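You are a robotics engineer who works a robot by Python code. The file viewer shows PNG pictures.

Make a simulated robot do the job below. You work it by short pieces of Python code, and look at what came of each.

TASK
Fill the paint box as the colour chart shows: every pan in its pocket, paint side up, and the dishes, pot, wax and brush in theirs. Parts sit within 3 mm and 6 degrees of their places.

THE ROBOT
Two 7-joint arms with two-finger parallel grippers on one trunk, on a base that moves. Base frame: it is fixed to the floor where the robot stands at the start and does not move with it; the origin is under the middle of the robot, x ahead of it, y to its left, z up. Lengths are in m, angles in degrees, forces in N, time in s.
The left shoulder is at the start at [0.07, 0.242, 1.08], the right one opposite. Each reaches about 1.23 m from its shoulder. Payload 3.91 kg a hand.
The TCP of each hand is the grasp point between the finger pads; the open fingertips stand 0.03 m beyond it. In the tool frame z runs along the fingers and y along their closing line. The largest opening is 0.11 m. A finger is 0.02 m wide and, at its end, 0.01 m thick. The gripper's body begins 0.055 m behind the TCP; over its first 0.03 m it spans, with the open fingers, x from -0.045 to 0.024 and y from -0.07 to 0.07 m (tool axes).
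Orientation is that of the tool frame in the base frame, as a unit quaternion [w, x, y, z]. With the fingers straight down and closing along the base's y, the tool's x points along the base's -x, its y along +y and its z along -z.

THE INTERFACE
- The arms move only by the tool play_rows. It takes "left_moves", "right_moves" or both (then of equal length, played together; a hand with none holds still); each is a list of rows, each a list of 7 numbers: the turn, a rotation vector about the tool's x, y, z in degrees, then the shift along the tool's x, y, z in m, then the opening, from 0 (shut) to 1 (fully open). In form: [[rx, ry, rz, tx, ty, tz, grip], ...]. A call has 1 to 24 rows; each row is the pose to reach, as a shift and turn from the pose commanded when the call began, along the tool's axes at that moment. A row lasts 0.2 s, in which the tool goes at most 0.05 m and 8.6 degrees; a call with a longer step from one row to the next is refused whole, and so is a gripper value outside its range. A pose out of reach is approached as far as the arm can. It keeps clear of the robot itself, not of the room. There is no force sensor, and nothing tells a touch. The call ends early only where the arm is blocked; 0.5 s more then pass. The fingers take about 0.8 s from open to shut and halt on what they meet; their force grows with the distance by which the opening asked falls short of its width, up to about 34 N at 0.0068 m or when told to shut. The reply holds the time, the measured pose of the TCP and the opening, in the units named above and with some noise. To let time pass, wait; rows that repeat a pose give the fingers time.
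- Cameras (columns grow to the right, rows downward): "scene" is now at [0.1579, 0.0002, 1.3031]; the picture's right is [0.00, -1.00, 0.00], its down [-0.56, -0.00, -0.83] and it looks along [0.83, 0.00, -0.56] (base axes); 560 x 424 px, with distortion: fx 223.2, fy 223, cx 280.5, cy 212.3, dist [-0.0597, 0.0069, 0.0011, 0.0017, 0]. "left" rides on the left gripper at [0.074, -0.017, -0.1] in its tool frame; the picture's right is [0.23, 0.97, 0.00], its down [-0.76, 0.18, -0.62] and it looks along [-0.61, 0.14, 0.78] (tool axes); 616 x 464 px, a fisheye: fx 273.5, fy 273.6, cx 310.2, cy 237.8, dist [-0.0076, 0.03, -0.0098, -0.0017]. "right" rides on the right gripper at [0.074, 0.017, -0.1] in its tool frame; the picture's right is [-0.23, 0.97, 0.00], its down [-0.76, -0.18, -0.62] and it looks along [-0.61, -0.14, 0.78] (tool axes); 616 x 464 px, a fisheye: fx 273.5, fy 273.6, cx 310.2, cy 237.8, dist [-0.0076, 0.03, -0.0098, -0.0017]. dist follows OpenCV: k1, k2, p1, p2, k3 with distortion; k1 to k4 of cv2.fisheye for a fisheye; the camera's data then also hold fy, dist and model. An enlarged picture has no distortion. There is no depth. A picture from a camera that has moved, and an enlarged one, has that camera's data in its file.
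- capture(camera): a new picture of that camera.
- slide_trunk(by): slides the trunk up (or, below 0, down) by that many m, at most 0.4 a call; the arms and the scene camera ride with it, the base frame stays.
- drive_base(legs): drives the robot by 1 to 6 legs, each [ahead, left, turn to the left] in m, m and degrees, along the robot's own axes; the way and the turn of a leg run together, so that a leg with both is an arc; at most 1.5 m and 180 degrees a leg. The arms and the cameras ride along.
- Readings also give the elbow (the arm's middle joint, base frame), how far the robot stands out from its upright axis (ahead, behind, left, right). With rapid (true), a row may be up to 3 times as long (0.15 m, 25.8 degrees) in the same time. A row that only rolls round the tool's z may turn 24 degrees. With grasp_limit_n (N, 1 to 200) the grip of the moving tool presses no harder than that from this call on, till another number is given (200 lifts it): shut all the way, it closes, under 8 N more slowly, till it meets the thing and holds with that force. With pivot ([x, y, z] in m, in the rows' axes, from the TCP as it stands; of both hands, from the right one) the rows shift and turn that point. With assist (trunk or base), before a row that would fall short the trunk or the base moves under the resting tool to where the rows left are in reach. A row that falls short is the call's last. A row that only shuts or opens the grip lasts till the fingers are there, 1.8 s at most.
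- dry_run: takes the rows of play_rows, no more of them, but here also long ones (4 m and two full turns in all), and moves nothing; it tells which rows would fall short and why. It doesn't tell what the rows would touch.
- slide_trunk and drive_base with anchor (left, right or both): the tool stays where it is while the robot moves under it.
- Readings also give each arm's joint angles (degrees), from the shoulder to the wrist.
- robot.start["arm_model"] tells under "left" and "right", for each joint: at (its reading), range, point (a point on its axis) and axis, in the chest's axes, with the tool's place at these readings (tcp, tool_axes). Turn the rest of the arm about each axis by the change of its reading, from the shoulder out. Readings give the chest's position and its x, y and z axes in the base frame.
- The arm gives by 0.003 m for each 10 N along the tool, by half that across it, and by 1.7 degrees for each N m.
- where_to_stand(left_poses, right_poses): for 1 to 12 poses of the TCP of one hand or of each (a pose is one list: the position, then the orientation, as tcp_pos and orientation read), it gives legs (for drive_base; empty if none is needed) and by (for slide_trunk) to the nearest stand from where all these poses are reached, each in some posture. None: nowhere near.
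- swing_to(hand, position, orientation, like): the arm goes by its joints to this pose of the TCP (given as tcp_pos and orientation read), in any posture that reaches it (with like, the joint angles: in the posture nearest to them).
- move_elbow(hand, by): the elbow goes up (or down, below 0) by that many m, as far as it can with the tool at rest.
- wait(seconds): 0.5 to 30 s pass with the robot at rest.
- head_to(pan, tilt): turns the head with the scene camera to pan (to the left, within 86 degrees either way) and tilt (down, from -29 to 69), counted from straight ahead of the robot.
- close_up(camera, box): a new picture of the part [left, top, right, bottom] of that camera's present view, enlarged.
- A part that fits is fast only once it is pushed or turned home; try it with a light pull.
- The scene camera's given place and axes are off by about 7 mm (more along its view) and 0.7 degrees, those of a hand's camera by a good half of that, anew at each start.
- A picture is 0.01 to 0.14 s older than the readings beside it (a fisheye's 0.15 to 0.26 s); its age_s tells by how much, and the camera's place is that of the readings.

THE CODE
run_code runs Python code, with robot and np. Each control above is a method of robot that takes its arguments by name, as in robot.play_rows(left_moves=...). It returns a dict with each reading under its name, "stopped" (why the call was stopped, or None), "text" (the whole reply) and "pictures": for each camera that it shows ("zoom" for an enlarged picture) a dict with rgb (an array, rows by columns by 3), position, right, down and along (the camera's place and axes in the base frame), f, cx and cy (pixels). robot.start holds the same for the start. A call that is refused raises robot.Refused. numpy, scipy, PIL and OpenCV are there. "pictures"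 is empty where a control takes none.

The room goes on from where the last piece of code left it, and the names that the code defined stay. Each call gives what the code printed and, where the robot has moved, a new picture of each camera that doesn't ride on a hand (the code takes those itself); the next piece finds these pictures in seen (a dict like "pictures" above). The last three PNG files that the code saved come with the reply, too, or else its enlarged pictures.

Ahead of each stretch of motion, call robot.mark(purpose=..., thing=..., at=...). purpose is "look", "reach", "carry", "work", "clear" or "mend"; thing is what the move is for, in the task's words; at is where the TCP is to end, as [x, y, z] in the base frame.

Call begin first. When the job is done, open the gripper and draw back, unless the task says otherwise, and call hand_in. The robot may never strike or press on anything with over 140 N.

Request:
begin()

```text
The code runs in /workdir/runs/start0.
clock: 0.0
left_tcp_pos: [0.657, 0.2733, 1.0583]
left_orientation: [-0.001, 0.0, 1.0, 0.001]
left_grip_width: 0.1103
left_joint angles: [79.2, 53.6, -55.8, 117.9, -84.1, 115.2, -116.4]
left_elbow: [0.4139, 0.6608, 1.0342]
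right_tcp_pos: [0.7587, -0.291, 1.1434]
right_orientation: [0.0, 0.0, 1.0, 0.0]
right_grip_width: 0.1103
right_joint angles: [94.0, 49.0, -66.5, 100.0, -82.6, 115.3, -126.9]
right_elbow: [0.4495, -0.6288, 1.1216]
trunk travel left (down, up): [-0.525, 0.415]
robot x, y, heading: [0.0008, 0.0031, 0.2]
stands out: [0.824, 0.27, 0.755, 0.724]
chest position: [0.0105, 0.0001, 1.0799]
chest axes: [[1.0, 0.0, -0.0094], [0.0, 1.0, -0.0001], [0.0094, 0.0001, 1.0]]
head pan, tilt: [0.0, 33.6]
at 0 s; pictures: scene
```

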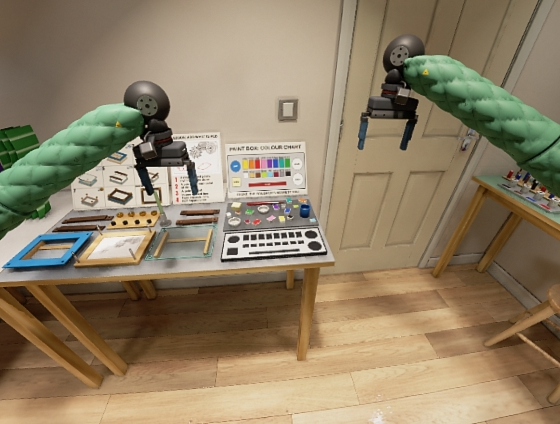

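```python
from PIL import Image
import os, json
print(robot.start.keys())
print(robot.start['arm_model'])
def save(p,name):
    Image.fromarray(np.asarray(p['rgb']).astype(np.uint8)).save(name)
r=robot.close_up(camera='scene',box=[215,130,320,210]); print(r['text']); z1=r['pictures']['zoom']; save(z1,'a1.png')
r=robot.close_up(camera='scene',box=[210,185,340,280]); z2=r['pictures']['zoom']; save(z2,'a2.png')
print({k:v for k,v in z2.items() if k!='rgb'}, z2['rgb'].shape)
```

```text
dict_keys(['stopped', 'text', 'clock', 'left_tcp_pos', 'left_orientation', 'left_grip_width', 'left_joint angles', 'left_elbow', 'right_tcp_pos', 'right_orientation', 'right_grip_width', 'right_joint angles', 'right_elbow', 'trunk travel left (down, up)', 'robot x, y, heading', 'stands out', 'chest position', 'chest axes', 'head pan, tilt', 'pictures', 'arm_model'])
{'left': {'at': [79.19, 53.62, -55.8, 117.85, -84.06, 115.25, -116.45], 'range': [[-66.0, 170.0], [-23.0, 147.0], [-147.0, 147.0], [2.0, 144.0], [-164.0, 164.0], [-115.0, 115.0], [-172.0, 172.0]], 'point': [[0.0598, 0.1558, 0.0013], [0.0598, 0.2424, 0.0013], [0.1545, 0.373, -0.0158], [0.4035, 0.6596, -0.0397], [0.4989, 0.5481, 0.0336], [0.6331, 0.2732, 0.1807], [0.634, 0.2732, 0.1257]], 'axis': [[0.0, -1.0, -0.0001], [0.1783, -0.0001, 0.984], [-0.5836, -0.8051, 0.1057], [0.2978, -0.3333, -0.8946], [-0.3953, 0.8099, -0.4333], [0.8951, 0.4455, 0.0162], [-0.0179, -0.0004, 0.9998]], 'slides': [False, False, False, False, False, False, False], 'tcp': [0.6365, 0.2733, -0.0093], 'tool_axes': [[-0.9998, -0.0002, -0.0179], [-0.0002, 1.0, 0.0004], [0.0179, 0.0004, -0.9998]]}, 'right': {'at': [94.01, 48.98, -66.45, 99.99, -82.64, 115.34, -126.87], 'range': [[-66.0, 170.0], [-23.0, 147.0], [-147.0, 147.0], [2.0, 144.0], [-164.0, 164.0], [-115.0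, 115.0], [-172.0, 172.0]], 'point': [[0.0598, -0.156, 0.0013], [0.0598, -0.2426, 0.0013], [0.166, -0.365, 0.0097], [0.438, -0.6283, 0.0462], [0.5515, -0.5365, 0.1209], [0.7329, -0.291, 0.2693], [0.7339, -0.291, 0.2144]], 'axis': [[0.0, -1.0, -0.0001], [0.0794, 0.0001, -0.9968], [0.6542, -0.7545, 0.052], [-0.3732, -0.2623, 0.8899], [0.5344, 0.7233, 0.4373], [-0.7999, 0.5999, -0.0147], [0.018, -0.0005, -0.9998]], 'slides': [False, False, False, False, False, False, False], 'tcp': [0.7364, -0.2911, 0.0794], 'tool_axes': [[-0.9998, -0.0001, -0.018], [-0.0001, 1.0, -0.0005], [0.018, -0.0005, -0.9998]]}}
5.16 times; it has an f, cx and cy of its own
{'position': array([1.5790e-01, 2.0000e-04, 1.3031e+00]), 'right': array([ 8.e-04, -1.e+00,  1.e-04]), 'down': array([-5.618e-01, -5.000e-04, -8.273e-01]), 'along': array([ 8.273e-01,  6.000e-04, -5.618e-01]), 'f': 952.2, 'cx': 304.4, 'cy': 122.6, 'age_s': 0.026} (420, 560, 3)
at 0 s; pictures: a1.png, a2.png
```

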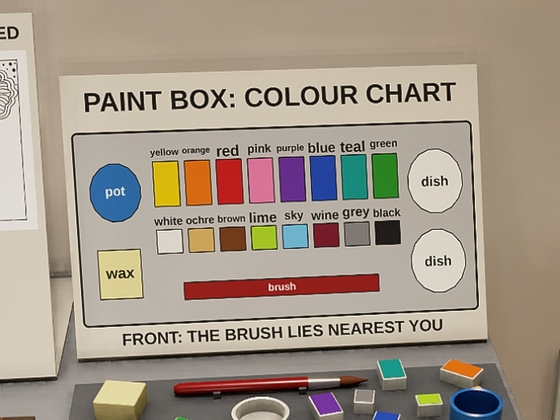

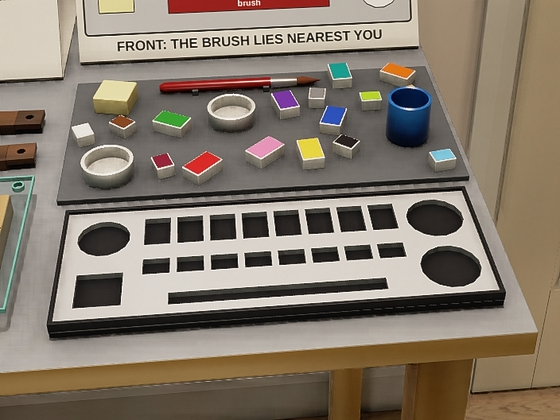

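```python
S0=robot.capture(camera='scene')['pictures']['scene']
print({k:v for k,v in S0.items() if k!='rgb'})
L0=robot.capture(camera='left')['pictures']['left']; save(L0,'l0.png')
R0=robot.capture(camera='right')['pictures']['right']; save(R0,'r0.png')
print({k:v for k,v in L0.items() if k!='rgb'})
print({k:v for k,v in R0.items() if k!='rgb'})
r=robot.close_up(camera='scene',box=[262,190,326,238]); z3=r['pictures']['zoom']; save(z3,'a3.png');print(r['text'])
```

```text
{'position': array([1.5790e-01, 2.0000e-04, 1.3031e+00]), 'right': array([ 8.e-04, -1.e+00,  1.e-04]), 'down': array([-5.618e-01, -5.000e-04, -8.273e-01]), 'along': array([ 8.273e-01,  6.000e-04, -5.618e-01]), 'f': 223.2, 'cx': 280.5, 'cy': 212.3, 'fy': 223.0, 'dist': array([-0.0597,  0.0069,  0.0011,  0.0017,  0.    ]), 'model': 'radial', 'age_s': 0.026}
{'position': array([0.5837, 0.2558, 1.1586]), 'right': array([-0.2284,  0.9736,  0.0012]), 'down': array([0.7619, 0.178 , 0.6228]), 'along': array([ 0.6061,  0.1432, -0.7824]), 'f': 273.5, 'cx': 310.2, 'cy': 237.8, 'fy': 273.6, 'dist': array([-0.0076,  0.03  , -0.0098, -0.0017]), 'model': 'fisheye', 'age_s': 0.178}
{'position': array([ 0.6856, -0.2725,  1.2452]), 'right': array([ 0.2266,  0.974 , -0.0015]), 'down': array([ 0.7624, -0.1765,  0.6226]), 'along': array([ 0.6061, -0.1423, -0.7826]), 'f': 273.5, 'cx': 310.2, 'cy': 237.8, 'fy': 273.6, 'dist': array([-0.0076,  0.03  , -0.0098, -0.0017]), 'model': 'fisheye', 'age_s': 0.212}
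8.71 times; it has an f, cx and cy of its own
at 0 s; pictures: l0.png, r0.png, a3.png
```

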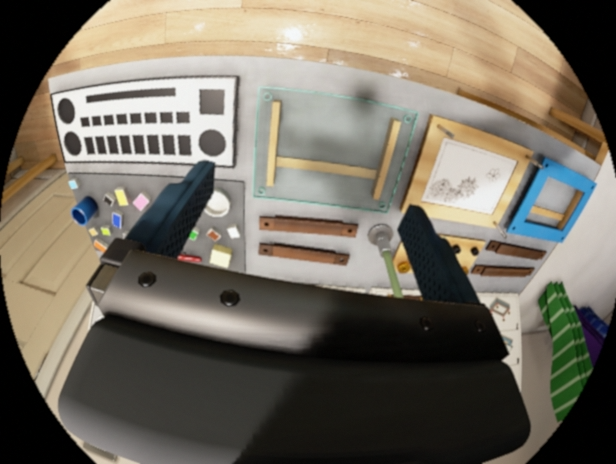

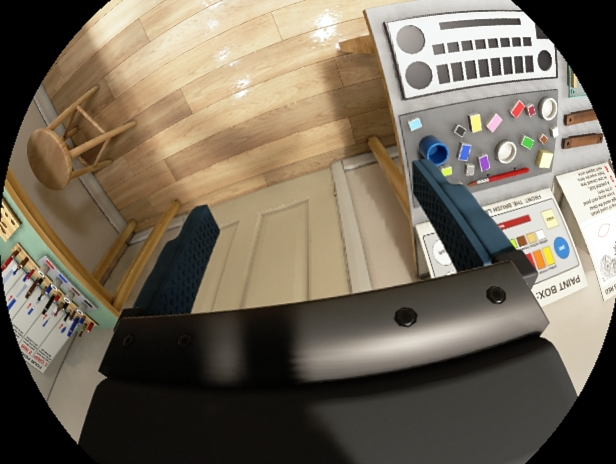

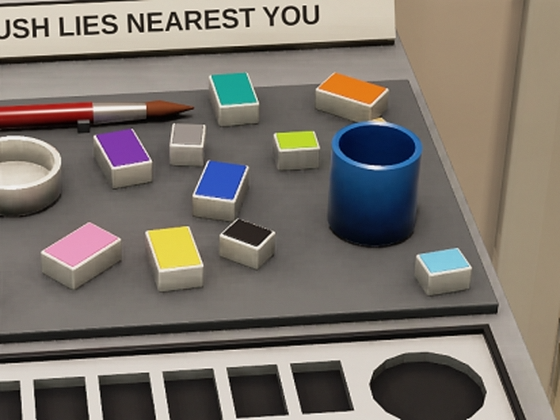

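```python
r=robot.close_up(camera='right',box=[385,85,575,205]); zr1=r['pictures']['zoom']; save(zr1,'zr1.png');print(r['text'])
r=robot.close_up(camera='right',box=[375,0,575,120]); zr2=r['pictures']['zoom']; save(zr2,'zr2.png');print(r['text'])
r=robot.close_up(camera='left',box=[45,65,255,185]); zl1=r['pictures']['zoom']; save(zl1,'zl1.png');print(r['text'])
for z in (zr1,zr2,zl1): print({k:v for k,v in z.items() if k!='rgb'}, z['rgb'].shape)
```

```text
1.57 times; it has an f, cx and cy of its own
1.19 times; it has an f, cx and cy of its own
1.16 times; it has an f, cx and cy of its own
{'position': array([ 0.6856, -0.2725,  1.2452]), 'right': array([ 0.2266,  0.974 , -0.0015]), 'down': array([ 0.7624, -0.1765,  0.6226]), 'along': array([ 0.6061, -0.1423, -0.7826]), 'f': 430.7, 'cx': -121.7, 'cy': 547.1, 'age_s': 0.212} (616, 616, 3)
{'position': array([ 0.6856, -0.2725,  1.2452]), 'right': array([ 0.2266,  0.974 , -0.0015]), 'down': array([ 0.7624, -0.1765,  0.6226]), 'along': array([ 0.6061, -0.1423, -0.7826]), 'f': 326.6, 'cx': -84.5, 'cy': 700.1, 'age_s': 0.212} (616, 616, 3)
{'position': array([0.5837, 0.2558, 1.1586]), 'right': array([-0.2284,  0.9736,  0.0012]), 'down': array([0.7619, 0.178 , 0.6228]), 'along': array([ 0.6061,  0.1432, -0.7824]), 'f': 316.4, 'cx': 678.5, 'cy': 678.5, 'age_s': 0.178} (616, 616, 3)
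at 0 s; pictures: zr1.png, zr2.png, zl1.png
```

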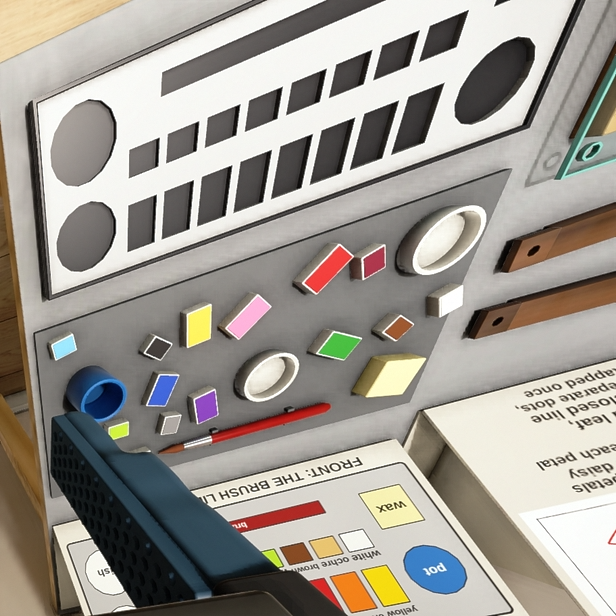

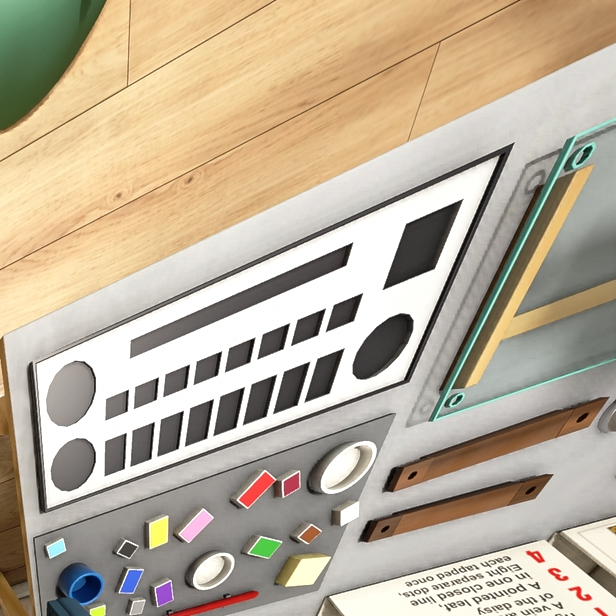

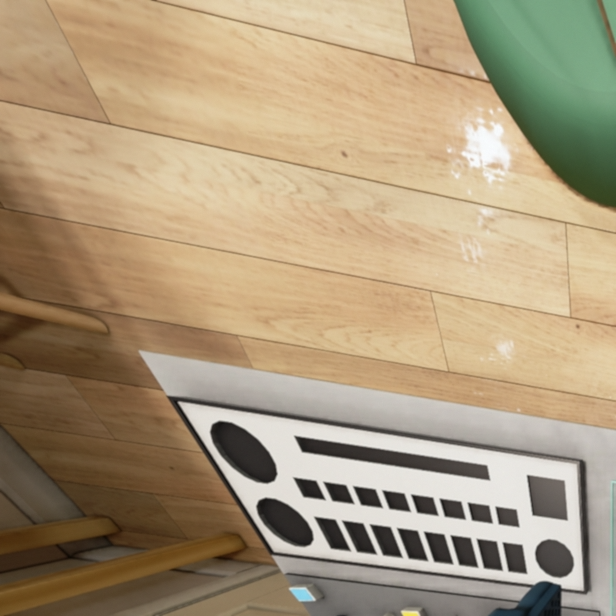

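```python
import cv2
from scipy.spatial.transform import Rotation as Rot
def Rc(p): return np.array([p['right'],p['down'],p['along']],float).T
def rays(p,uv):
    uv=np.asarray(uv,float).reshape(-1,2)
    K=np.array([[p['f'],0,p['cx']],[0,p.get('fy',p['f']),p['cy']],[0,0,1]])
    if p.get('model')=='fisheye':
        n=cv2.fisheye.undistortPoints(uv.reshape(-1,1,2),K,np.asarray(p['dist'],float)).reshape(-1,2)
    elif p.get('model')=='radial':
        n=cv2.undistortPoints(uv.reshape(-1,1,2),K,np.asarray(p['dist'],float)).reshape(-1,2)
    else:
        n=(uv-[p['cx'],p['cy']])/p['f']
    d=np.c_[n,np.ones(len(n))]@Rc(p).T
    return d/np.linalg.norm(d,axis=1)[:,None]
def onz(p,uv,z):
    d=rays(p,uv); o=np.asarray(p['position'],float)
    return o+d*((z-o[2])/d[:,2])[:,None]
def proj(p,P):
    P=np.asarray(P,float).reshape(-1,3)
    c=(P-p['position'])@np.linalg.inv(Rc(p)).T
    K=np.array([[p['f'],0,p['cx']],[0,p.get('fy',p['f']),p['cy']],[0,0,1]])
    if p.get('model')=='fisheye':
        return cv2.fisheye.projectPoints(c.reshape(-1,1,3),np.zeros(3),np.zeros(3),K,np.asarray(p['dist'],float))[0].reshape(-1,2)
    if p.get('model')=='radial':
        return cv2.projectPoints(c,np.zeros(3),np.zeros(3),K,np.asarray(p['dist'],float))[0].reshape(-1,2)
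    return c[:,:2]/c[:,2:]*p['f']+[p['cx'],p['cy']]
def tri(obs):
    A=np.zeros((3,3));b=np.zeros(3)
    for p,uv in obs:
        d=rays(p,uv)[0];M=np.eye(3)-np.outer(d,d);A+=M;b+=M@p['position']
    X=np.linalg.solve(A,b)
    res=[np.linalg.norm(np.cross(rays(p,uv)[0],X-p['position'])) for p,uv in obs]
    return X,np.array(res)
np.set_printoptions(precision=4,suppress=True,linewidth=160)
for n,a,b,c in [('FL',(52,322),(503,153),(580,463)),('FR',(500,291),(38,364),(180,402)),('BR',(465,191),(47,508),(274,553)),('BL',(68,215),(405,380),(583,591))]:
    print(n,*tri([(z2,a),(zr2,b),(zl1,c)]), tri([(zr2,b),(zl1,c)])[0])
for n,a,b in [('yellow',(310,147),(199,327)),('red',(203,162),(327,269)),('green',(171,119),(338,346)),('sky',(442,155),(63,347)),('purple',(286,99),(206,407))]:
    print(n,*tri([(z2,a),(zr1,b)]))
```

```text
FL [0.6264 0.1755 0.8168] [0.0007 0.0028 0.0023] [0.6262 0.1755 0.816 ]
FR [ 0.6601 -0.1456  0.813 ] [0.0043 0.0049 0.0016] [ 0.6596 -0.1487  0.8115]
BR [ 0.7817 -0.1362  0.8113] [0.0032 0.0033 0.0026] [ 0.7817 -0.1384  0.8117]
BL [0.7472 0.1868 0.8161] [0.0034 0.0007 0.0036] [0.7476 0.1844 0.8184]
yellow [ 0.8382 -0.006   0.8131] [0.0024 0.0024]
red [0.8132 0.0865 0.8157] [0.0016 0.0016]
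green [0.8842 0.1229 0.8128] [0.001 0.001]
sky [ 0.8299 -0.1233  0.8095] [0.0043 0.0043]
purple [0.9198 0.0174 0.8116] [0.0013 0.0013]
at 0 s; pictures: none, as the robot has not moved
```

```python
def cu(cam,box,name=None):
    r=robot.close_up(camera=cam,box=[int(b) for b in box]); z=r['pictures']['zoom']
    if name: save(z,name)
    return z
zs_a=cu('scene',[216,222,276,267],'b1.png')
zs_b=cu('scene',[270,220,330,265],'b2.png')
zs_c=cu('scene',[220,192,284,240],'b3.png')
```

```text
at 0 s; pictures: b1.png, b2.png, b3.png
```

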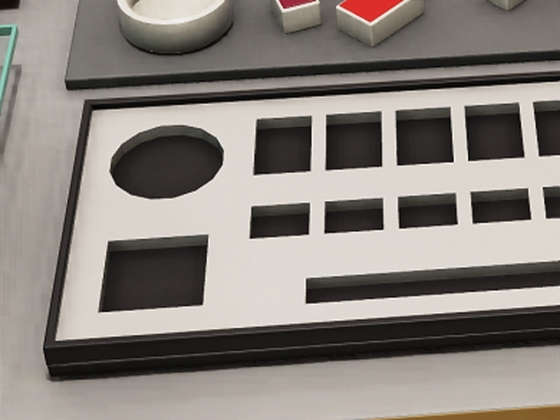

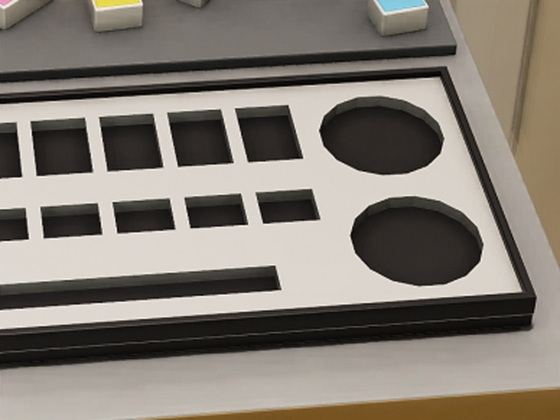

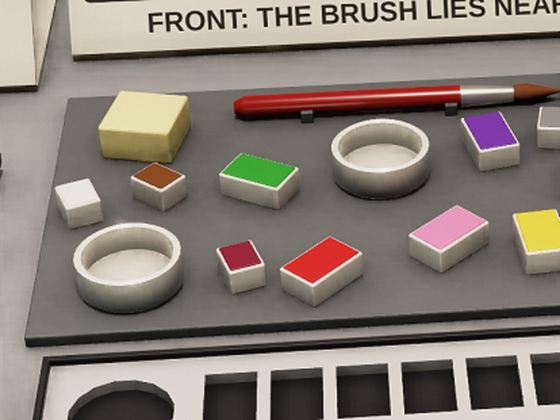

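```python
def rectify(p,c,z,size,res=0.0004,ang=0.0):
    # top view: image up = +x (rotated by ang), image right = -y
    W=int(size[1]/res);H=int(size[0]/res)
    a=np.radians(ang); ex=np.array([np.cos(a),np.sin(a)]); ey=np.array([-np.sin(a),np.cos(a)])
    jj,ii=np.meshgrid(np.arange(W),np.arange(H))
    xy=np.asarray(c)[None,None,:2]+(-(ii-(H-1)/2)*res)[...,None]*ex+(-(jj-(W-1)/2)*res)[...,None]*ey
    P=np.c_[xy.reshape(-1,2),np.full(W*H,z)]
    uv=proj(p,P).reshape(H,W,2).astype(np.float32)
    img=cv2.remap(np.asarray(p['rgb']).astype(np.uint8),uv[...,0],uv[...,1],cv2.INTER_CUBIC)
    def back(u,v):
        return np.asarray(c)[:2]+(-(v-(H-1)/2)*res)*ex+(-(u-(W-1)/2)*res)*ey
    return img,back
zs_box=cu('scene',[218,222,328,268])
img,bk=rectify(zs_box,[0.704,0.02],0.814,(0.15,0.36),0.0003,5.7)
Image.fromarray(img).save('c1.png')
zr_box=cu('right',[385,10,560,100])
img,bk=rectify(zr_box,[0.704,0.02],0.814,(0.15,0.36),0.0003,5.7)
Image.fromarray(img).save('c2.png')
img,bk=rectify(zr1,[0.88,0.03],0.813,(0.24,0.40),0.00035,0)
Image.fromarray(img).save('c3.png')
```

```text
at 0 s; pictures: c1.png, c2.png, c3.png
```

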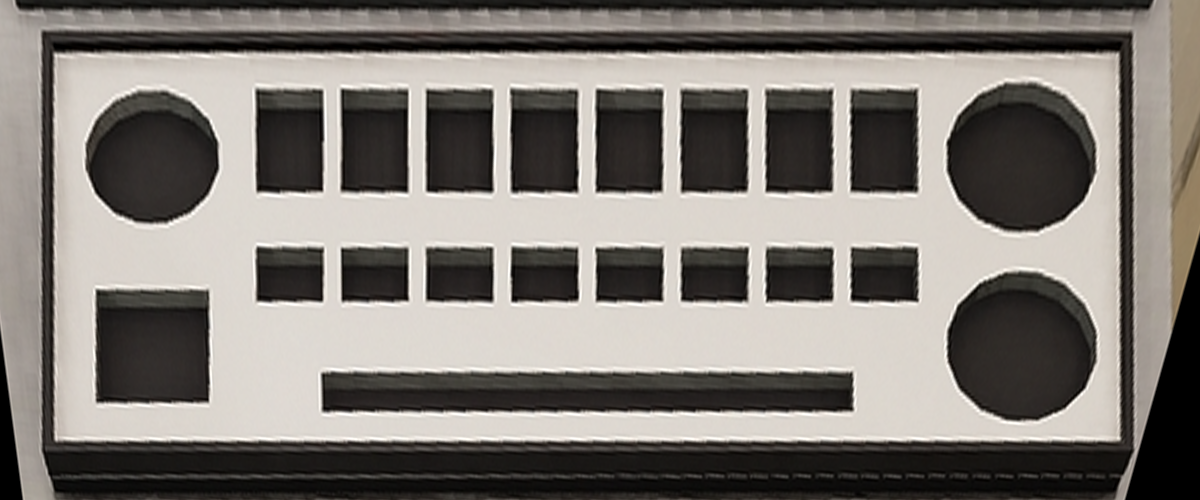

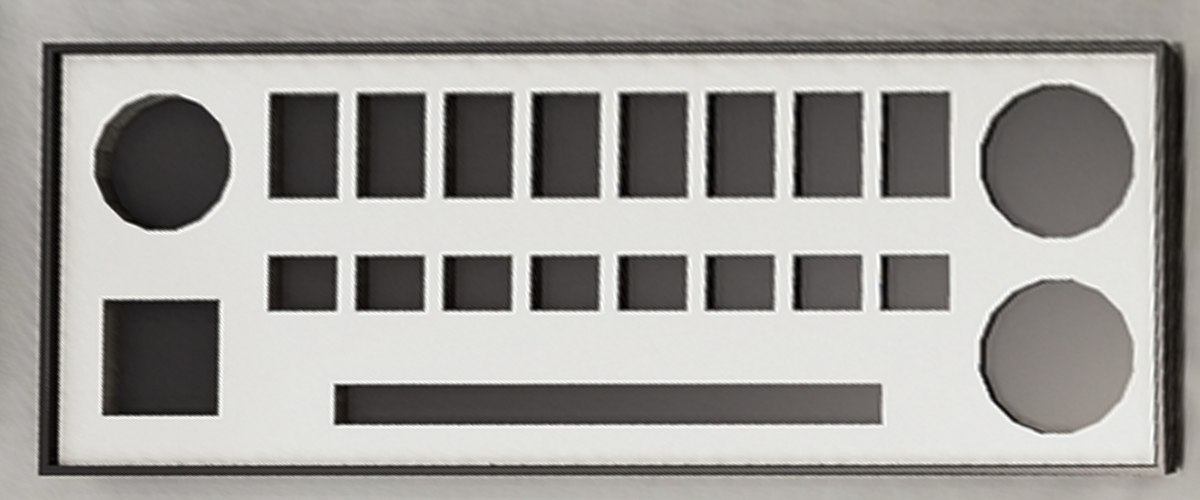

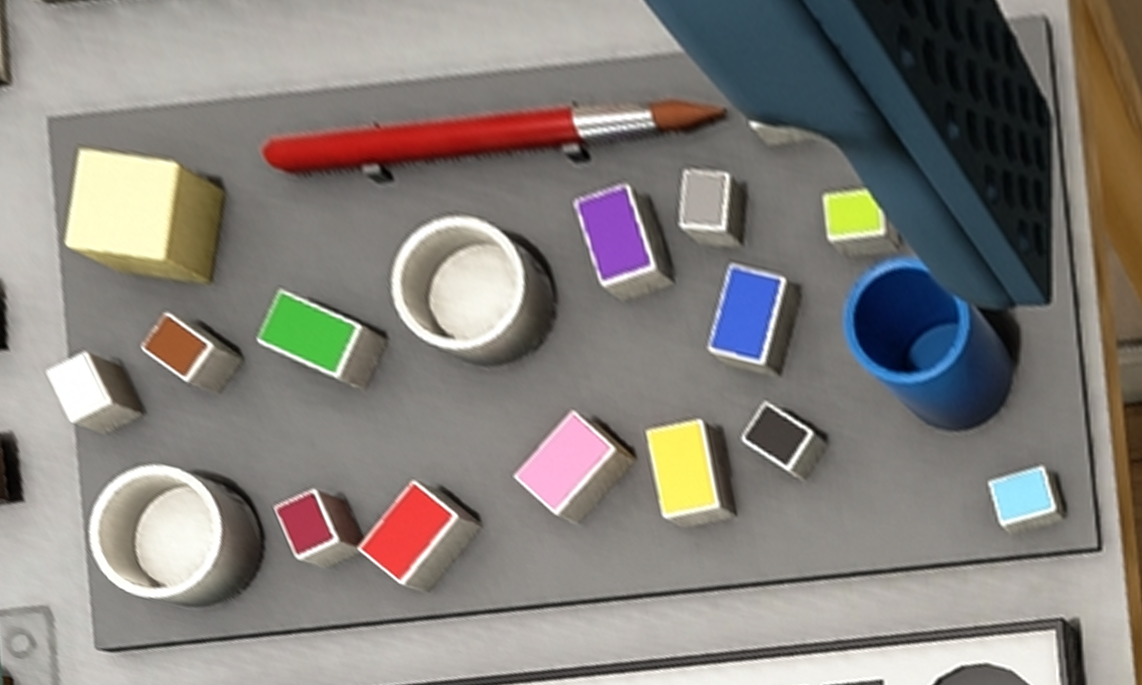

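```python
for i in range(4):
    r=robot.capture(camera='right')
    p=r['pictures']['right']
    print(r.keys() if i==0 else '', r['text'] if i==0 else '', p['position'],p['right'],p['along'])
r=robot.dry_run(right_moves=[[0,0,0,-0.08,0.2,0.2,1]])
print(r['text']); print(r.keys())
print(robot.start['right_tcp_pos'],robot.start['right_orientation'])
print([m for m in dir(robot) if not m.startswith('_')])
zf=cu('right',[110,130,560,400],'f1.png')
```

```text
dict_keys(['stopped', 'text', 'taken', 'pictures']) taken [ 0.6856 -0.2725  1.2452] [ 0.2266  0.974  -0.0015] [ 0.6061 -0.1423 -0.7826]
  [ 0.6856 -0.2725  1.2452] [ 0.2266  0.974  -0.0015] [ 0.6061 -0.1423 -0.7826]
  [ 0.6856 -0.2725  1.2452] [ 0.2266  0.974  -0.0015] [ 0.6061 -0.1423 -0.7826]
  [ 0.6856 -0.2725  1.2452] [ 0.2266  0.974  -0.0015] [ 0.6061 -0.1423 -0.7826]
every row is in reach
dict_keys(['stopped', 'text', 'every row is in reach', 'pictures'])
[0.7587, -0.291, 1.1434] [0.0, 0.0, 1.0, 0.0]
['Refused', 'start']
at 0 s; pictures: scene, f1.png
```

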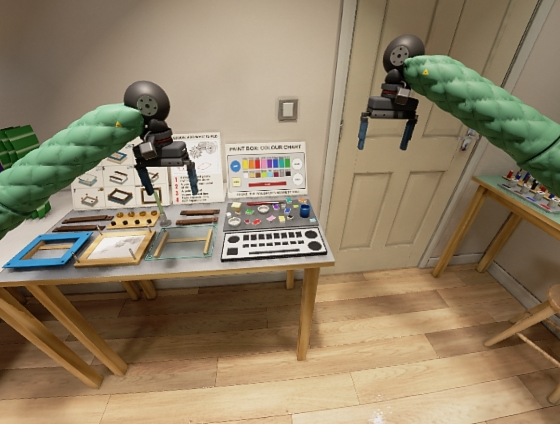

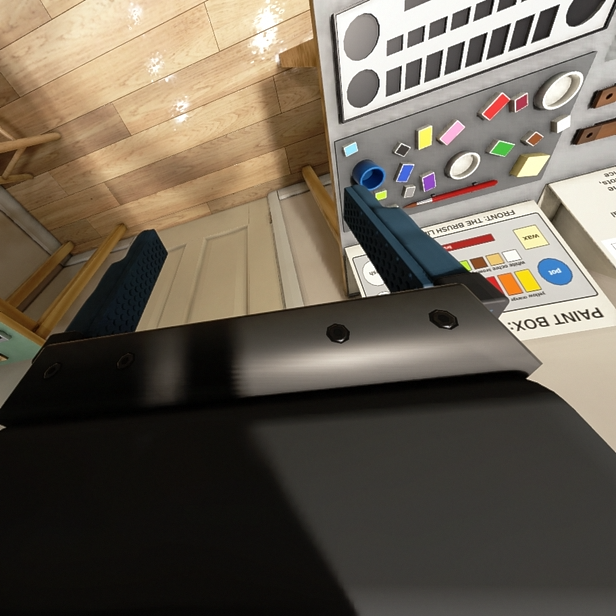

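```python
zr3=cu('right',[480,160,600,310],'g1.png')
zs_g=cu('scene',[345,25,445,160],'g2.png')
zs_h=cu('scene',[115,75,205,205],'g3.png')
```

```text
at 0 s; pictures: g1.png, g2.png, g3.png
```

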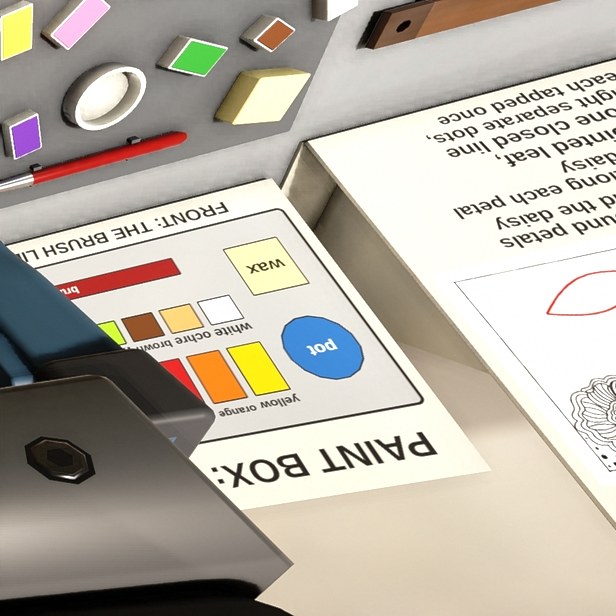

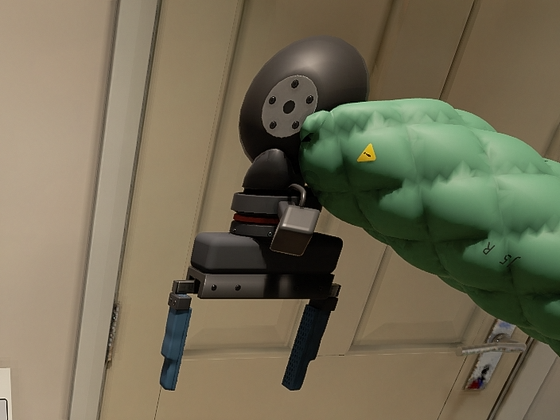

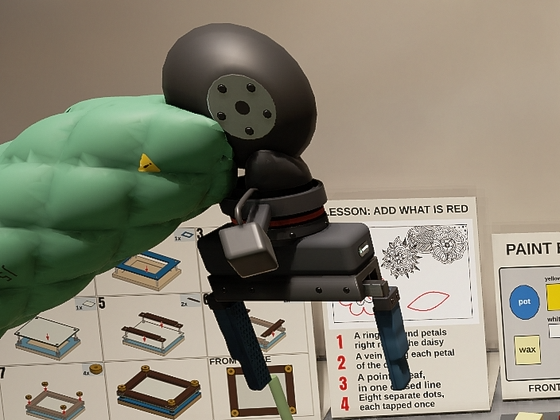

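```python
for n,a,b in [('chart BL',(78,358),(272,180)),('chart TL',(60,77),(491,470)),('pot',(115,192),(322,347)),('wax',(120,274),(266,266))]:
    print(n,*tri([(z1,a),(zr3,b)]))
print('chart BR',*tri([(z1,(488,339)),(zr1,(54,525))]))
print('tray FL',*tri([(z2,(58,200)),(zr1,(510,170))]))
print('tray FR',*tri([(z2,(468,176)),(zr1,(35,333))]))
print('tray BL',*tri([(z2,(77,82)),(zr1,(410,401))]))
print('table FR',*tri([(z2,(537,332)),(zr2,(6,336)),(zl1,(140,351))]))
for n,uv in dict(teal=(234,87),orange=(352,87),ochre=(378,124),lime=(297,140),grey=(188,135),sky=(443,261),black=(247,233)).items():
    print(n,onz(z3,uv,0.813))
print('pot base front',onz(z3,(372,243),0.801), 'pot rim', tri([(z3,(376,146)),(zr1,(102,399))]))
```

```text
chart BL [1.0107 0.2336 0.8013] [0.0007 0.0007]
chart TL [1.1321 0.2459 1.0075] [0.0033 0.0033]
pot [1.0869 0.2013 0.9214] [0.0015 0.0015]
wax [1.0509 0.1976 0.8612] [0.0009 0.0009]
chart BR [ 1.0525 -0.1244  0.794 ] [0.0022 0.0022]
tray FL [0.7755 0.2049 0.8053] [0.0006 0.0006]
tray FR [ 0.8149 -0.1454  0.7978] [0.0047 0.0047]
tray BL [0.9654 0.2269 0.8025] [0.001 0.001]
table FR [ 0.6339 -0.17    0.799 ] [0.0051 0.0054 0.0019]
teal [[ 0.9739 -0.0344  0.813 ]]
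orange [[ 0.9739 -0.0921  0.813 ]]
ochre [[ 0.9399 -0.1017  0.813 ]]
lime [[ 0.9258 -0.0625  0.813 ]]
grey [[ 0.9301 -0.0115  0.813 ]]
sky [[ 0.8297 -0.1195  0.813 ]]
black [[ 0.8504 -0.0364  0.813 ]]
pot base front [[ 0.8597 -0.0925  0.801 ]] pot rim (array([ 0.8761, -0.0961,  0.8387]), array([0.0036, 0.0036]))
at 0 s; pictures: none, as the robot has not moved
```

```python
R00=np.diag([-1.,1.,-1.])
def Ryaw(psi): return Rot.from_euler('z',psi,degrees=True).as_matrix()@R00
def q2R(q): return Rot.from_quat([q[1],q[2],q[3],q[0]]).as_matrix()
def yaw_of(R):
    M=R@R00.T; return np.degrees(np.arctan2(M[1,0]-M[0,1],M[0,0]+M[1,1]))
CMD={h:dict(p=np.array(robot.start[h+'_tcp_pos'],float),R=R00.copy(),g=1.0) for h in('left','right')}
LOG=[];LAST=robot.start
def torows(h,poses):
    C=CMD[h]
    return [[float(x) for x in list(Rot.from_matrix(C['R'].T@R).as_rotvec(degrees=True))+list(C['R'].T@(np.asarray(p)-C['p']))+[min(1,max(0,g))]] for p,R,g in poses]
def play(right=None,left=None,quiet=False,**kw):
    global LAST
    a={}
    if right is not None: a['right_moves']=torows('right',right)
    if left is not None: a['left_moves']=torows('left',left)
    r=robot.play_rows(**a,**kw); LAST=r
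    for h,ps in(('right',right),('left',left)):
        if ps is not None: CMD[h]=dict(p=np.array(ps[-1][0],float),R=ps[-1][1].copy(),g=ps[-1][2])
    m=np.array(r['right_tcp_pos']);Rm=q2R(r['right_orientation'])
    e=(m-CMD['right']['p'])*1000; er=Rot.from_matrix(Rm@CMD['right']['R'].T).as_rotvec(degrees=True)
    LOG.append(dict(cmd=dict(CMD['right']),r={k:v for k,v in r.items() if k!='pictures'}))
    if r['stopped']: print('STOPPED',r['stopped'],r['text'])
    if not quiet: print('t=%.1f'%r['clock'],'tcp',m,'err mm',e.round(2),'rot err',er.round(2),'w',r['right_grip_width'],'q',r['right_joint angles'])
    return r
def ease(t): return t*t*(3-2*t)
def sample(fn,vmax=0.04,wmax=7.5,nmin=2):
    # fn(s)->(p,R,g); eased timing along the path's own length
    ss=np.linspace(0,1,201);P=[fn(s) for s in ss]
    d=np.array([max(np.linalg.norm(P[i+1][0]-P[i][0])/vmax,np.degrees(Rot.from_matrix(P[i][1].T@P[i+1][1]).magnitude())/wmax,1e-6) for i in range(200)])
    c=np.r_[0,np.cumsum(d)];L=c[-1]
    # trapezoid: ramp of about 2 rows at each end
    N=max(nmin,int(np.ceil(L+2)))
    t=np.arange(N)+0.5; v=np.minimum(1,np.minimum(t/2.0,(N-t)/2.5)); 
    while L/v.sum()>1.08:
        N+=1; t=np.arange(N)+0.5; v=np.minimum(1,np.minimum(t/2.0,(N-t)/2.5))
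    u=np.cumsum(v)/v.sum()*L
    return [fn(float(np.interp(x,c,ss))) for x in u]
def slerp(Ra,Rb,s): return Rot.from_rotvec(Rot.from_matrix(Rb@Ra.T).as_rotvec()*s).as_matrix()@Ra
def line(p,R=None,g=None,h='right',**kw):
    C=CMD[h];p=np.asarray(p,float);R=C['R'] if R is None else R;g=C['g'] if g is None else g
    return sample(lambda s:(C['p']+(p-C['p'])*s,slerp(C['R'],R,s),g),**kw)
VIEWS=[]
def shot(cam='right'):
    p=robot.capture(camera=cam)['pictures'][cam]; return p
robot.mark(purpose='reach',thing='dish',at=[0.897,0.062,0.84])
rr=line([0.80,-0.10,1.02],Ryaw(3),0.6)
n=len(rr);Cl=CMD['left']
ll=[(Cl['p']+np.array([-0.03,0.17,0.0])*ease((i+1)/n),Cl['R'],1.0) for i in range(n)]
print(n)
r=play(rr,ll); print(r['text'])
p1=shot(); save(p1,'p1.png'); print({k:v for k,v in p1.items() if k!='rgb'})
```

```text
8
t=2.8 tcp [ 0.7984 -0.0994  1.0228] err mm [-1.6  0.6  2.8] rot err [-0.35  0.11  0.09] w 0.066 q [98.9, 35.2, -86.8, 97.0, -82.1, 97.3, -120.6]
clock: 2.8
left_tcp_pos: [0.6236, 0.4433, 1.0569]
left_orientation: [-0.001, 0.0, 1.0, 0.001]
left_grip_width: 0.1103
left_joint angles: [91.5, 73.6, -70.8, 117.3, -80.2, 107.8, -134.7]
left_elbow: [0.2559, 0.7493, 1.0939]
right_tcp_pos: [0.7984, -0.0994, 1.0228]
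right_orientation: [-0.001, -0.027, 1.0, -0.003]
right_grip_width: 0.066
right_joint angles: [98.9, 35.2, -86.8, 97.0, -82.1, 97.3, -120.6]
right_elbow: [0.5257, -0.5237, 1.1495]
left joints allow a turn about the tool's z of: [30.0, -300.0]
right joints allow a turn about the tool's z of: [310.0, -50.0]
trunk travel left (down, up): [-0.525, 0.415]
robot x, y, heading: [0.0008, 0.0031, 0.2]
stands out: [0.856, 0.27, 0.843, 0.604]
chest position: [0.009, 0.0025, 1.0769]
chest axes: [[1.0, 0.0001, -0.0089], [-0.0001, 1.0, -0.0022], [0.0089, 0.0022, 1.0]]
head pan, tilt: [0.0, 33.6]
{'position': array([ 0.7237, -0.0848,  1.1235]), 'right': array([ 0.1744,  0.9846, -0.006 ]), 'down': array([ 0.7712, -0.1328,  0.6225]), 'along': array([ 0.6121, -0.1132, -0.7826]), 'f': 273.5, 'cx': 310.2, 'cy': 237.8, 'fy': 273.6, 'dist': array([-0.0076,  0.03  , -0.0098, -0.0017]), 'model': 'fisheye', 'age_s': 0.207}
at 3 s; pictures: scene, p1.png
```

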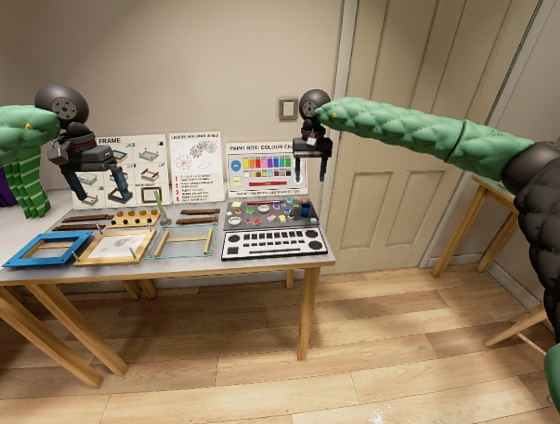

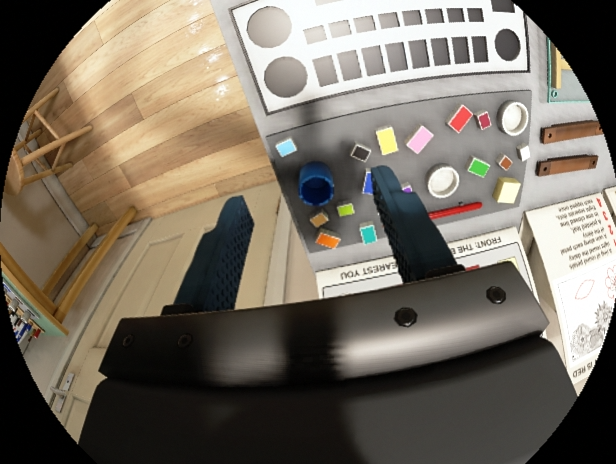

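```python
V1=[cu('right',b) for b in ([230,0,380,115],[380,0,535,100],[265,125,385,260],[370,90,540,225])]
for z in V1: print({k:v for k,v in z.items() if k!='rgb'})
def mosaic(imgs,name,cols=2):
    imgs=[np.asarray(i['rgb'] if isinstance(i,dict) else i).astype(np.uint8) for i in imgs]
    H=max(i.shape[0] for i in imgs);W=max(i.shape[1] for i in imgs)
    rows=(len(imgs)+cols-1)//cols
    M=np.zeros((rows*H,cols*W,3),np.uint8)
    for k,i in enumerate(imgs): M[(k//cols)*H:(k//cols)*H+i.shape[0],(k%cols)*W:(k%cols)*W+i.shape[1]]=i
    Image.fromarray(M).save(name)
mosaic(V1,'v1.png')
```

```text
{'position': array([ 0.7237, -0.0848,  1.1235]), 'right': array([ 0.1744,  0.9846, -0.006 ]), 'down': array([ 0.7712, -0.1328,  0.6225]), 'along': array([ 0.6121, -0.1132, -0.7826]), 'f': 805.1, 'cx': 330.7, 'cy': 992.5, 'age_s': 0.207}
{'position': array([ 0.7237, -0.0848,  1.1235]), 'right': array([ 0.1744,  0.9846, -0.006 ]), 'down': array([ 0.7712, -0.1328,  0.6225]), 'along': array([ 0.6121, -0.1132, -0.7826]), 'f': 331.4, 'cx': -94.9, 'cy': 710.6, 'age_s': 0.207}
{'position': array([ 0.7237, -0.0848,  1.1235]), 'right': array([ 0.1744,  0.9846, -0.006 ]), 'down': array([ 0.7712, -0.1328,  0.6225]), 'along': array([ 0.6121, -0.1132, -0.7826]), 'f': 1156.1, 'cx': 238.0, 'cy': 519.6, 'age_s': 0.207}
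{'position': array([ 0.7237, -0.0848,  1.1235]), 'right': array([ 0.1744,  0.9846, -0.006 ]), 'down': array([ 0.7712, -0.1328,  0.6225]), 'along': array([ 0.6121, -0.1132, -0.7826]), 'f': 584.0, 'cx': -130.0, 'cy': 561.5, 'age_s': 0.207}
at 3 s; pictures: v1.png
```

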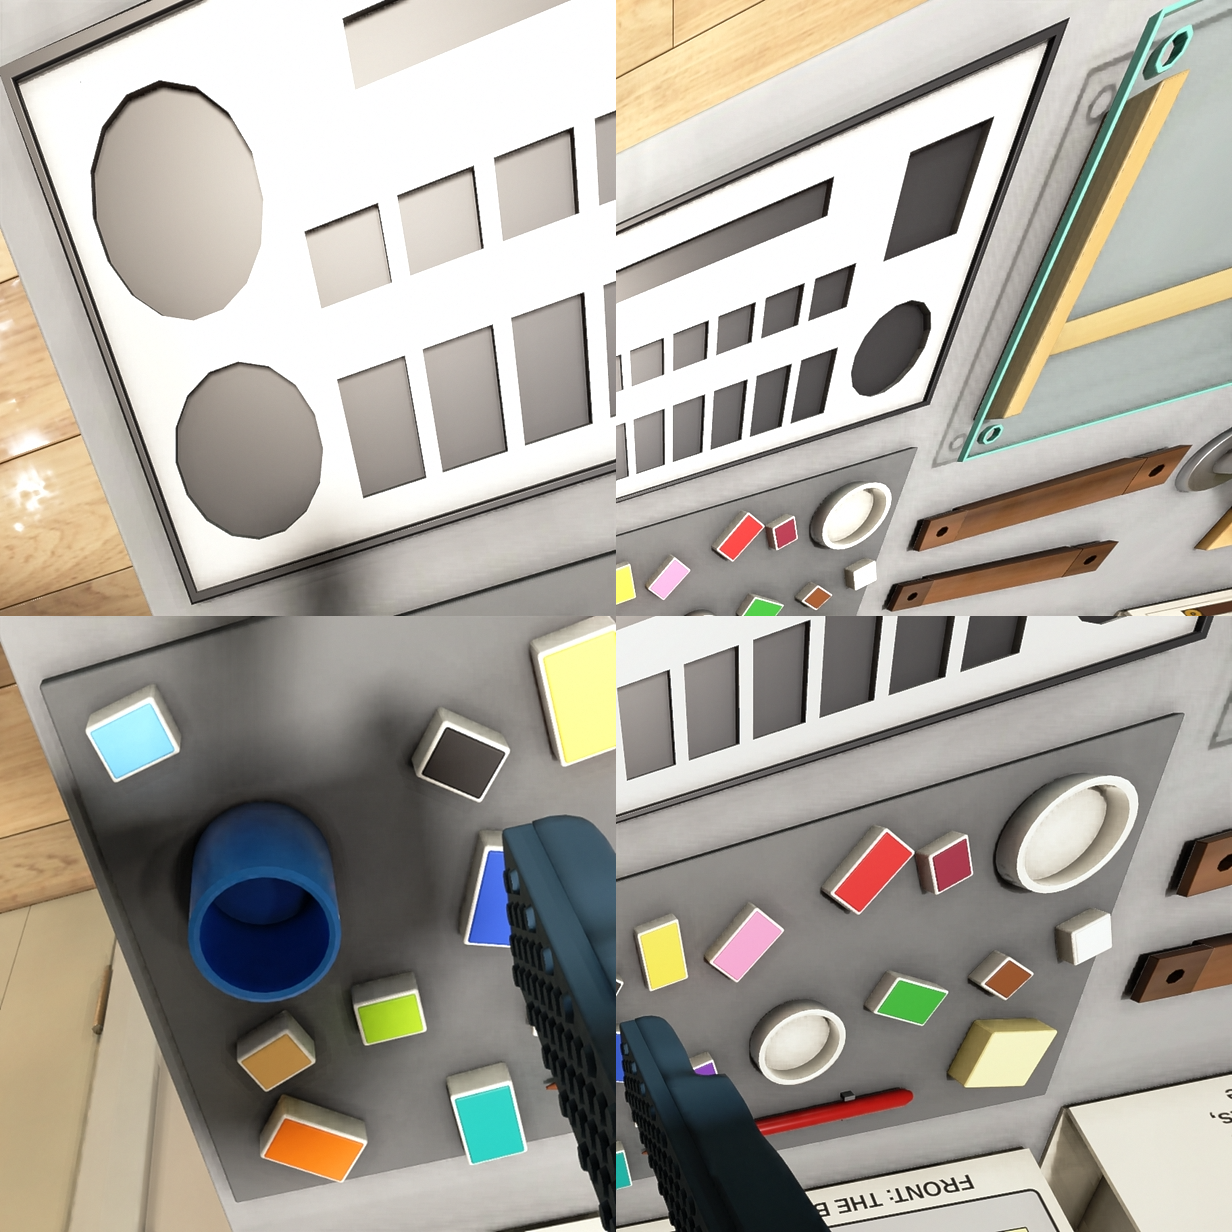

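```python
r=play(line([0.862,0.02,0.925],Ryaw(6),0.6))
p2=shot(); save(p2,'p2.png'); print({k:v for k,v in p2.items() if k!='rgb'})
```

```text
t=4.6 tcp [0.8588 0.0194 0.9277] err mm [-3.2 -0.6  2.7] rot err [-0.34 -0.02 -0.04] w 0.066 q [93.4, 21.8, -89.8, 84.3, -87.6, 91.6, -123.5]
{'position': array([0.784 , 0.0311, 1.0278]), 'right': array([ 0.1232,  0.9924, -0.0058]), 'down': array([ 0.7764, -0.0927,  0.6235]), 'along': array([ 0.6181, -0.0814, -0.7818]), 'f': 273.5, 'cx': 310.2, 'cy': 237.8, 'fy': 273.6, 'dist': array([-0.0076,  0.03  , -0.0098, -0.0017]), 'model': 'fisheye', 'age_s': 0.191}
at 5 s; pictures: scene, p2.png
```

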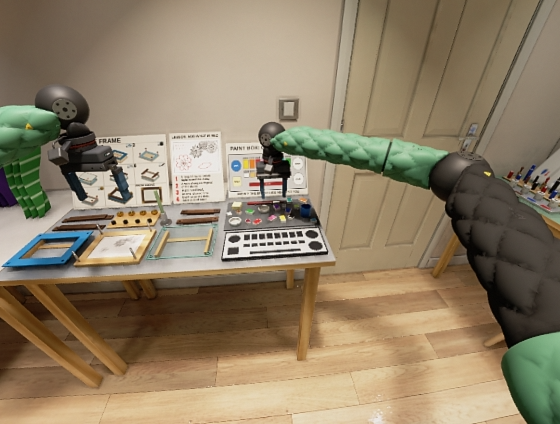

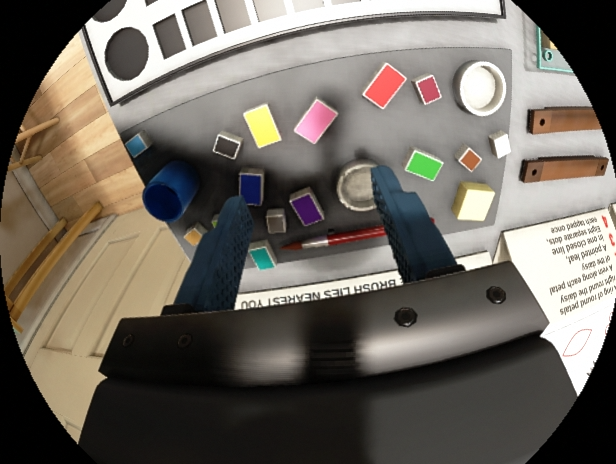

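```python
V2=[cu('right',b) for b in ([100,0,280,90],[120,95,290,270],[240,80,400,270],[350,50,520,230])]
mosaic(V2,'v2.png')
def camtool(p,r):
    Rm=q2R(r['right_orientation']);return Rm.T@(p['position']-np.array(r['right_tcp_pos'])), Rot.from_matrix(Rm.T@Rc(p)).as_rotvec(degrees=True)
print(camtool(R0,robot.start),camtool(p1,LOG[0]['r']),camtool(p2,LOG[1]['r']),sep='\n')
```

```text
(array([ 0.0731,  0.0185, -0.1018]), array([-27.3027, -34.5386,  98.7018]))
(array([ 0.074 ,  0.018 , -0.1006]), array([-27.4117, -34.519 ,  98.7623]))
(array([ 0.0732,  0.0188, -0.1002]), array([-27.4001, -34.4637,  98.6701]))
at 5 s; pictures: v2.png
```

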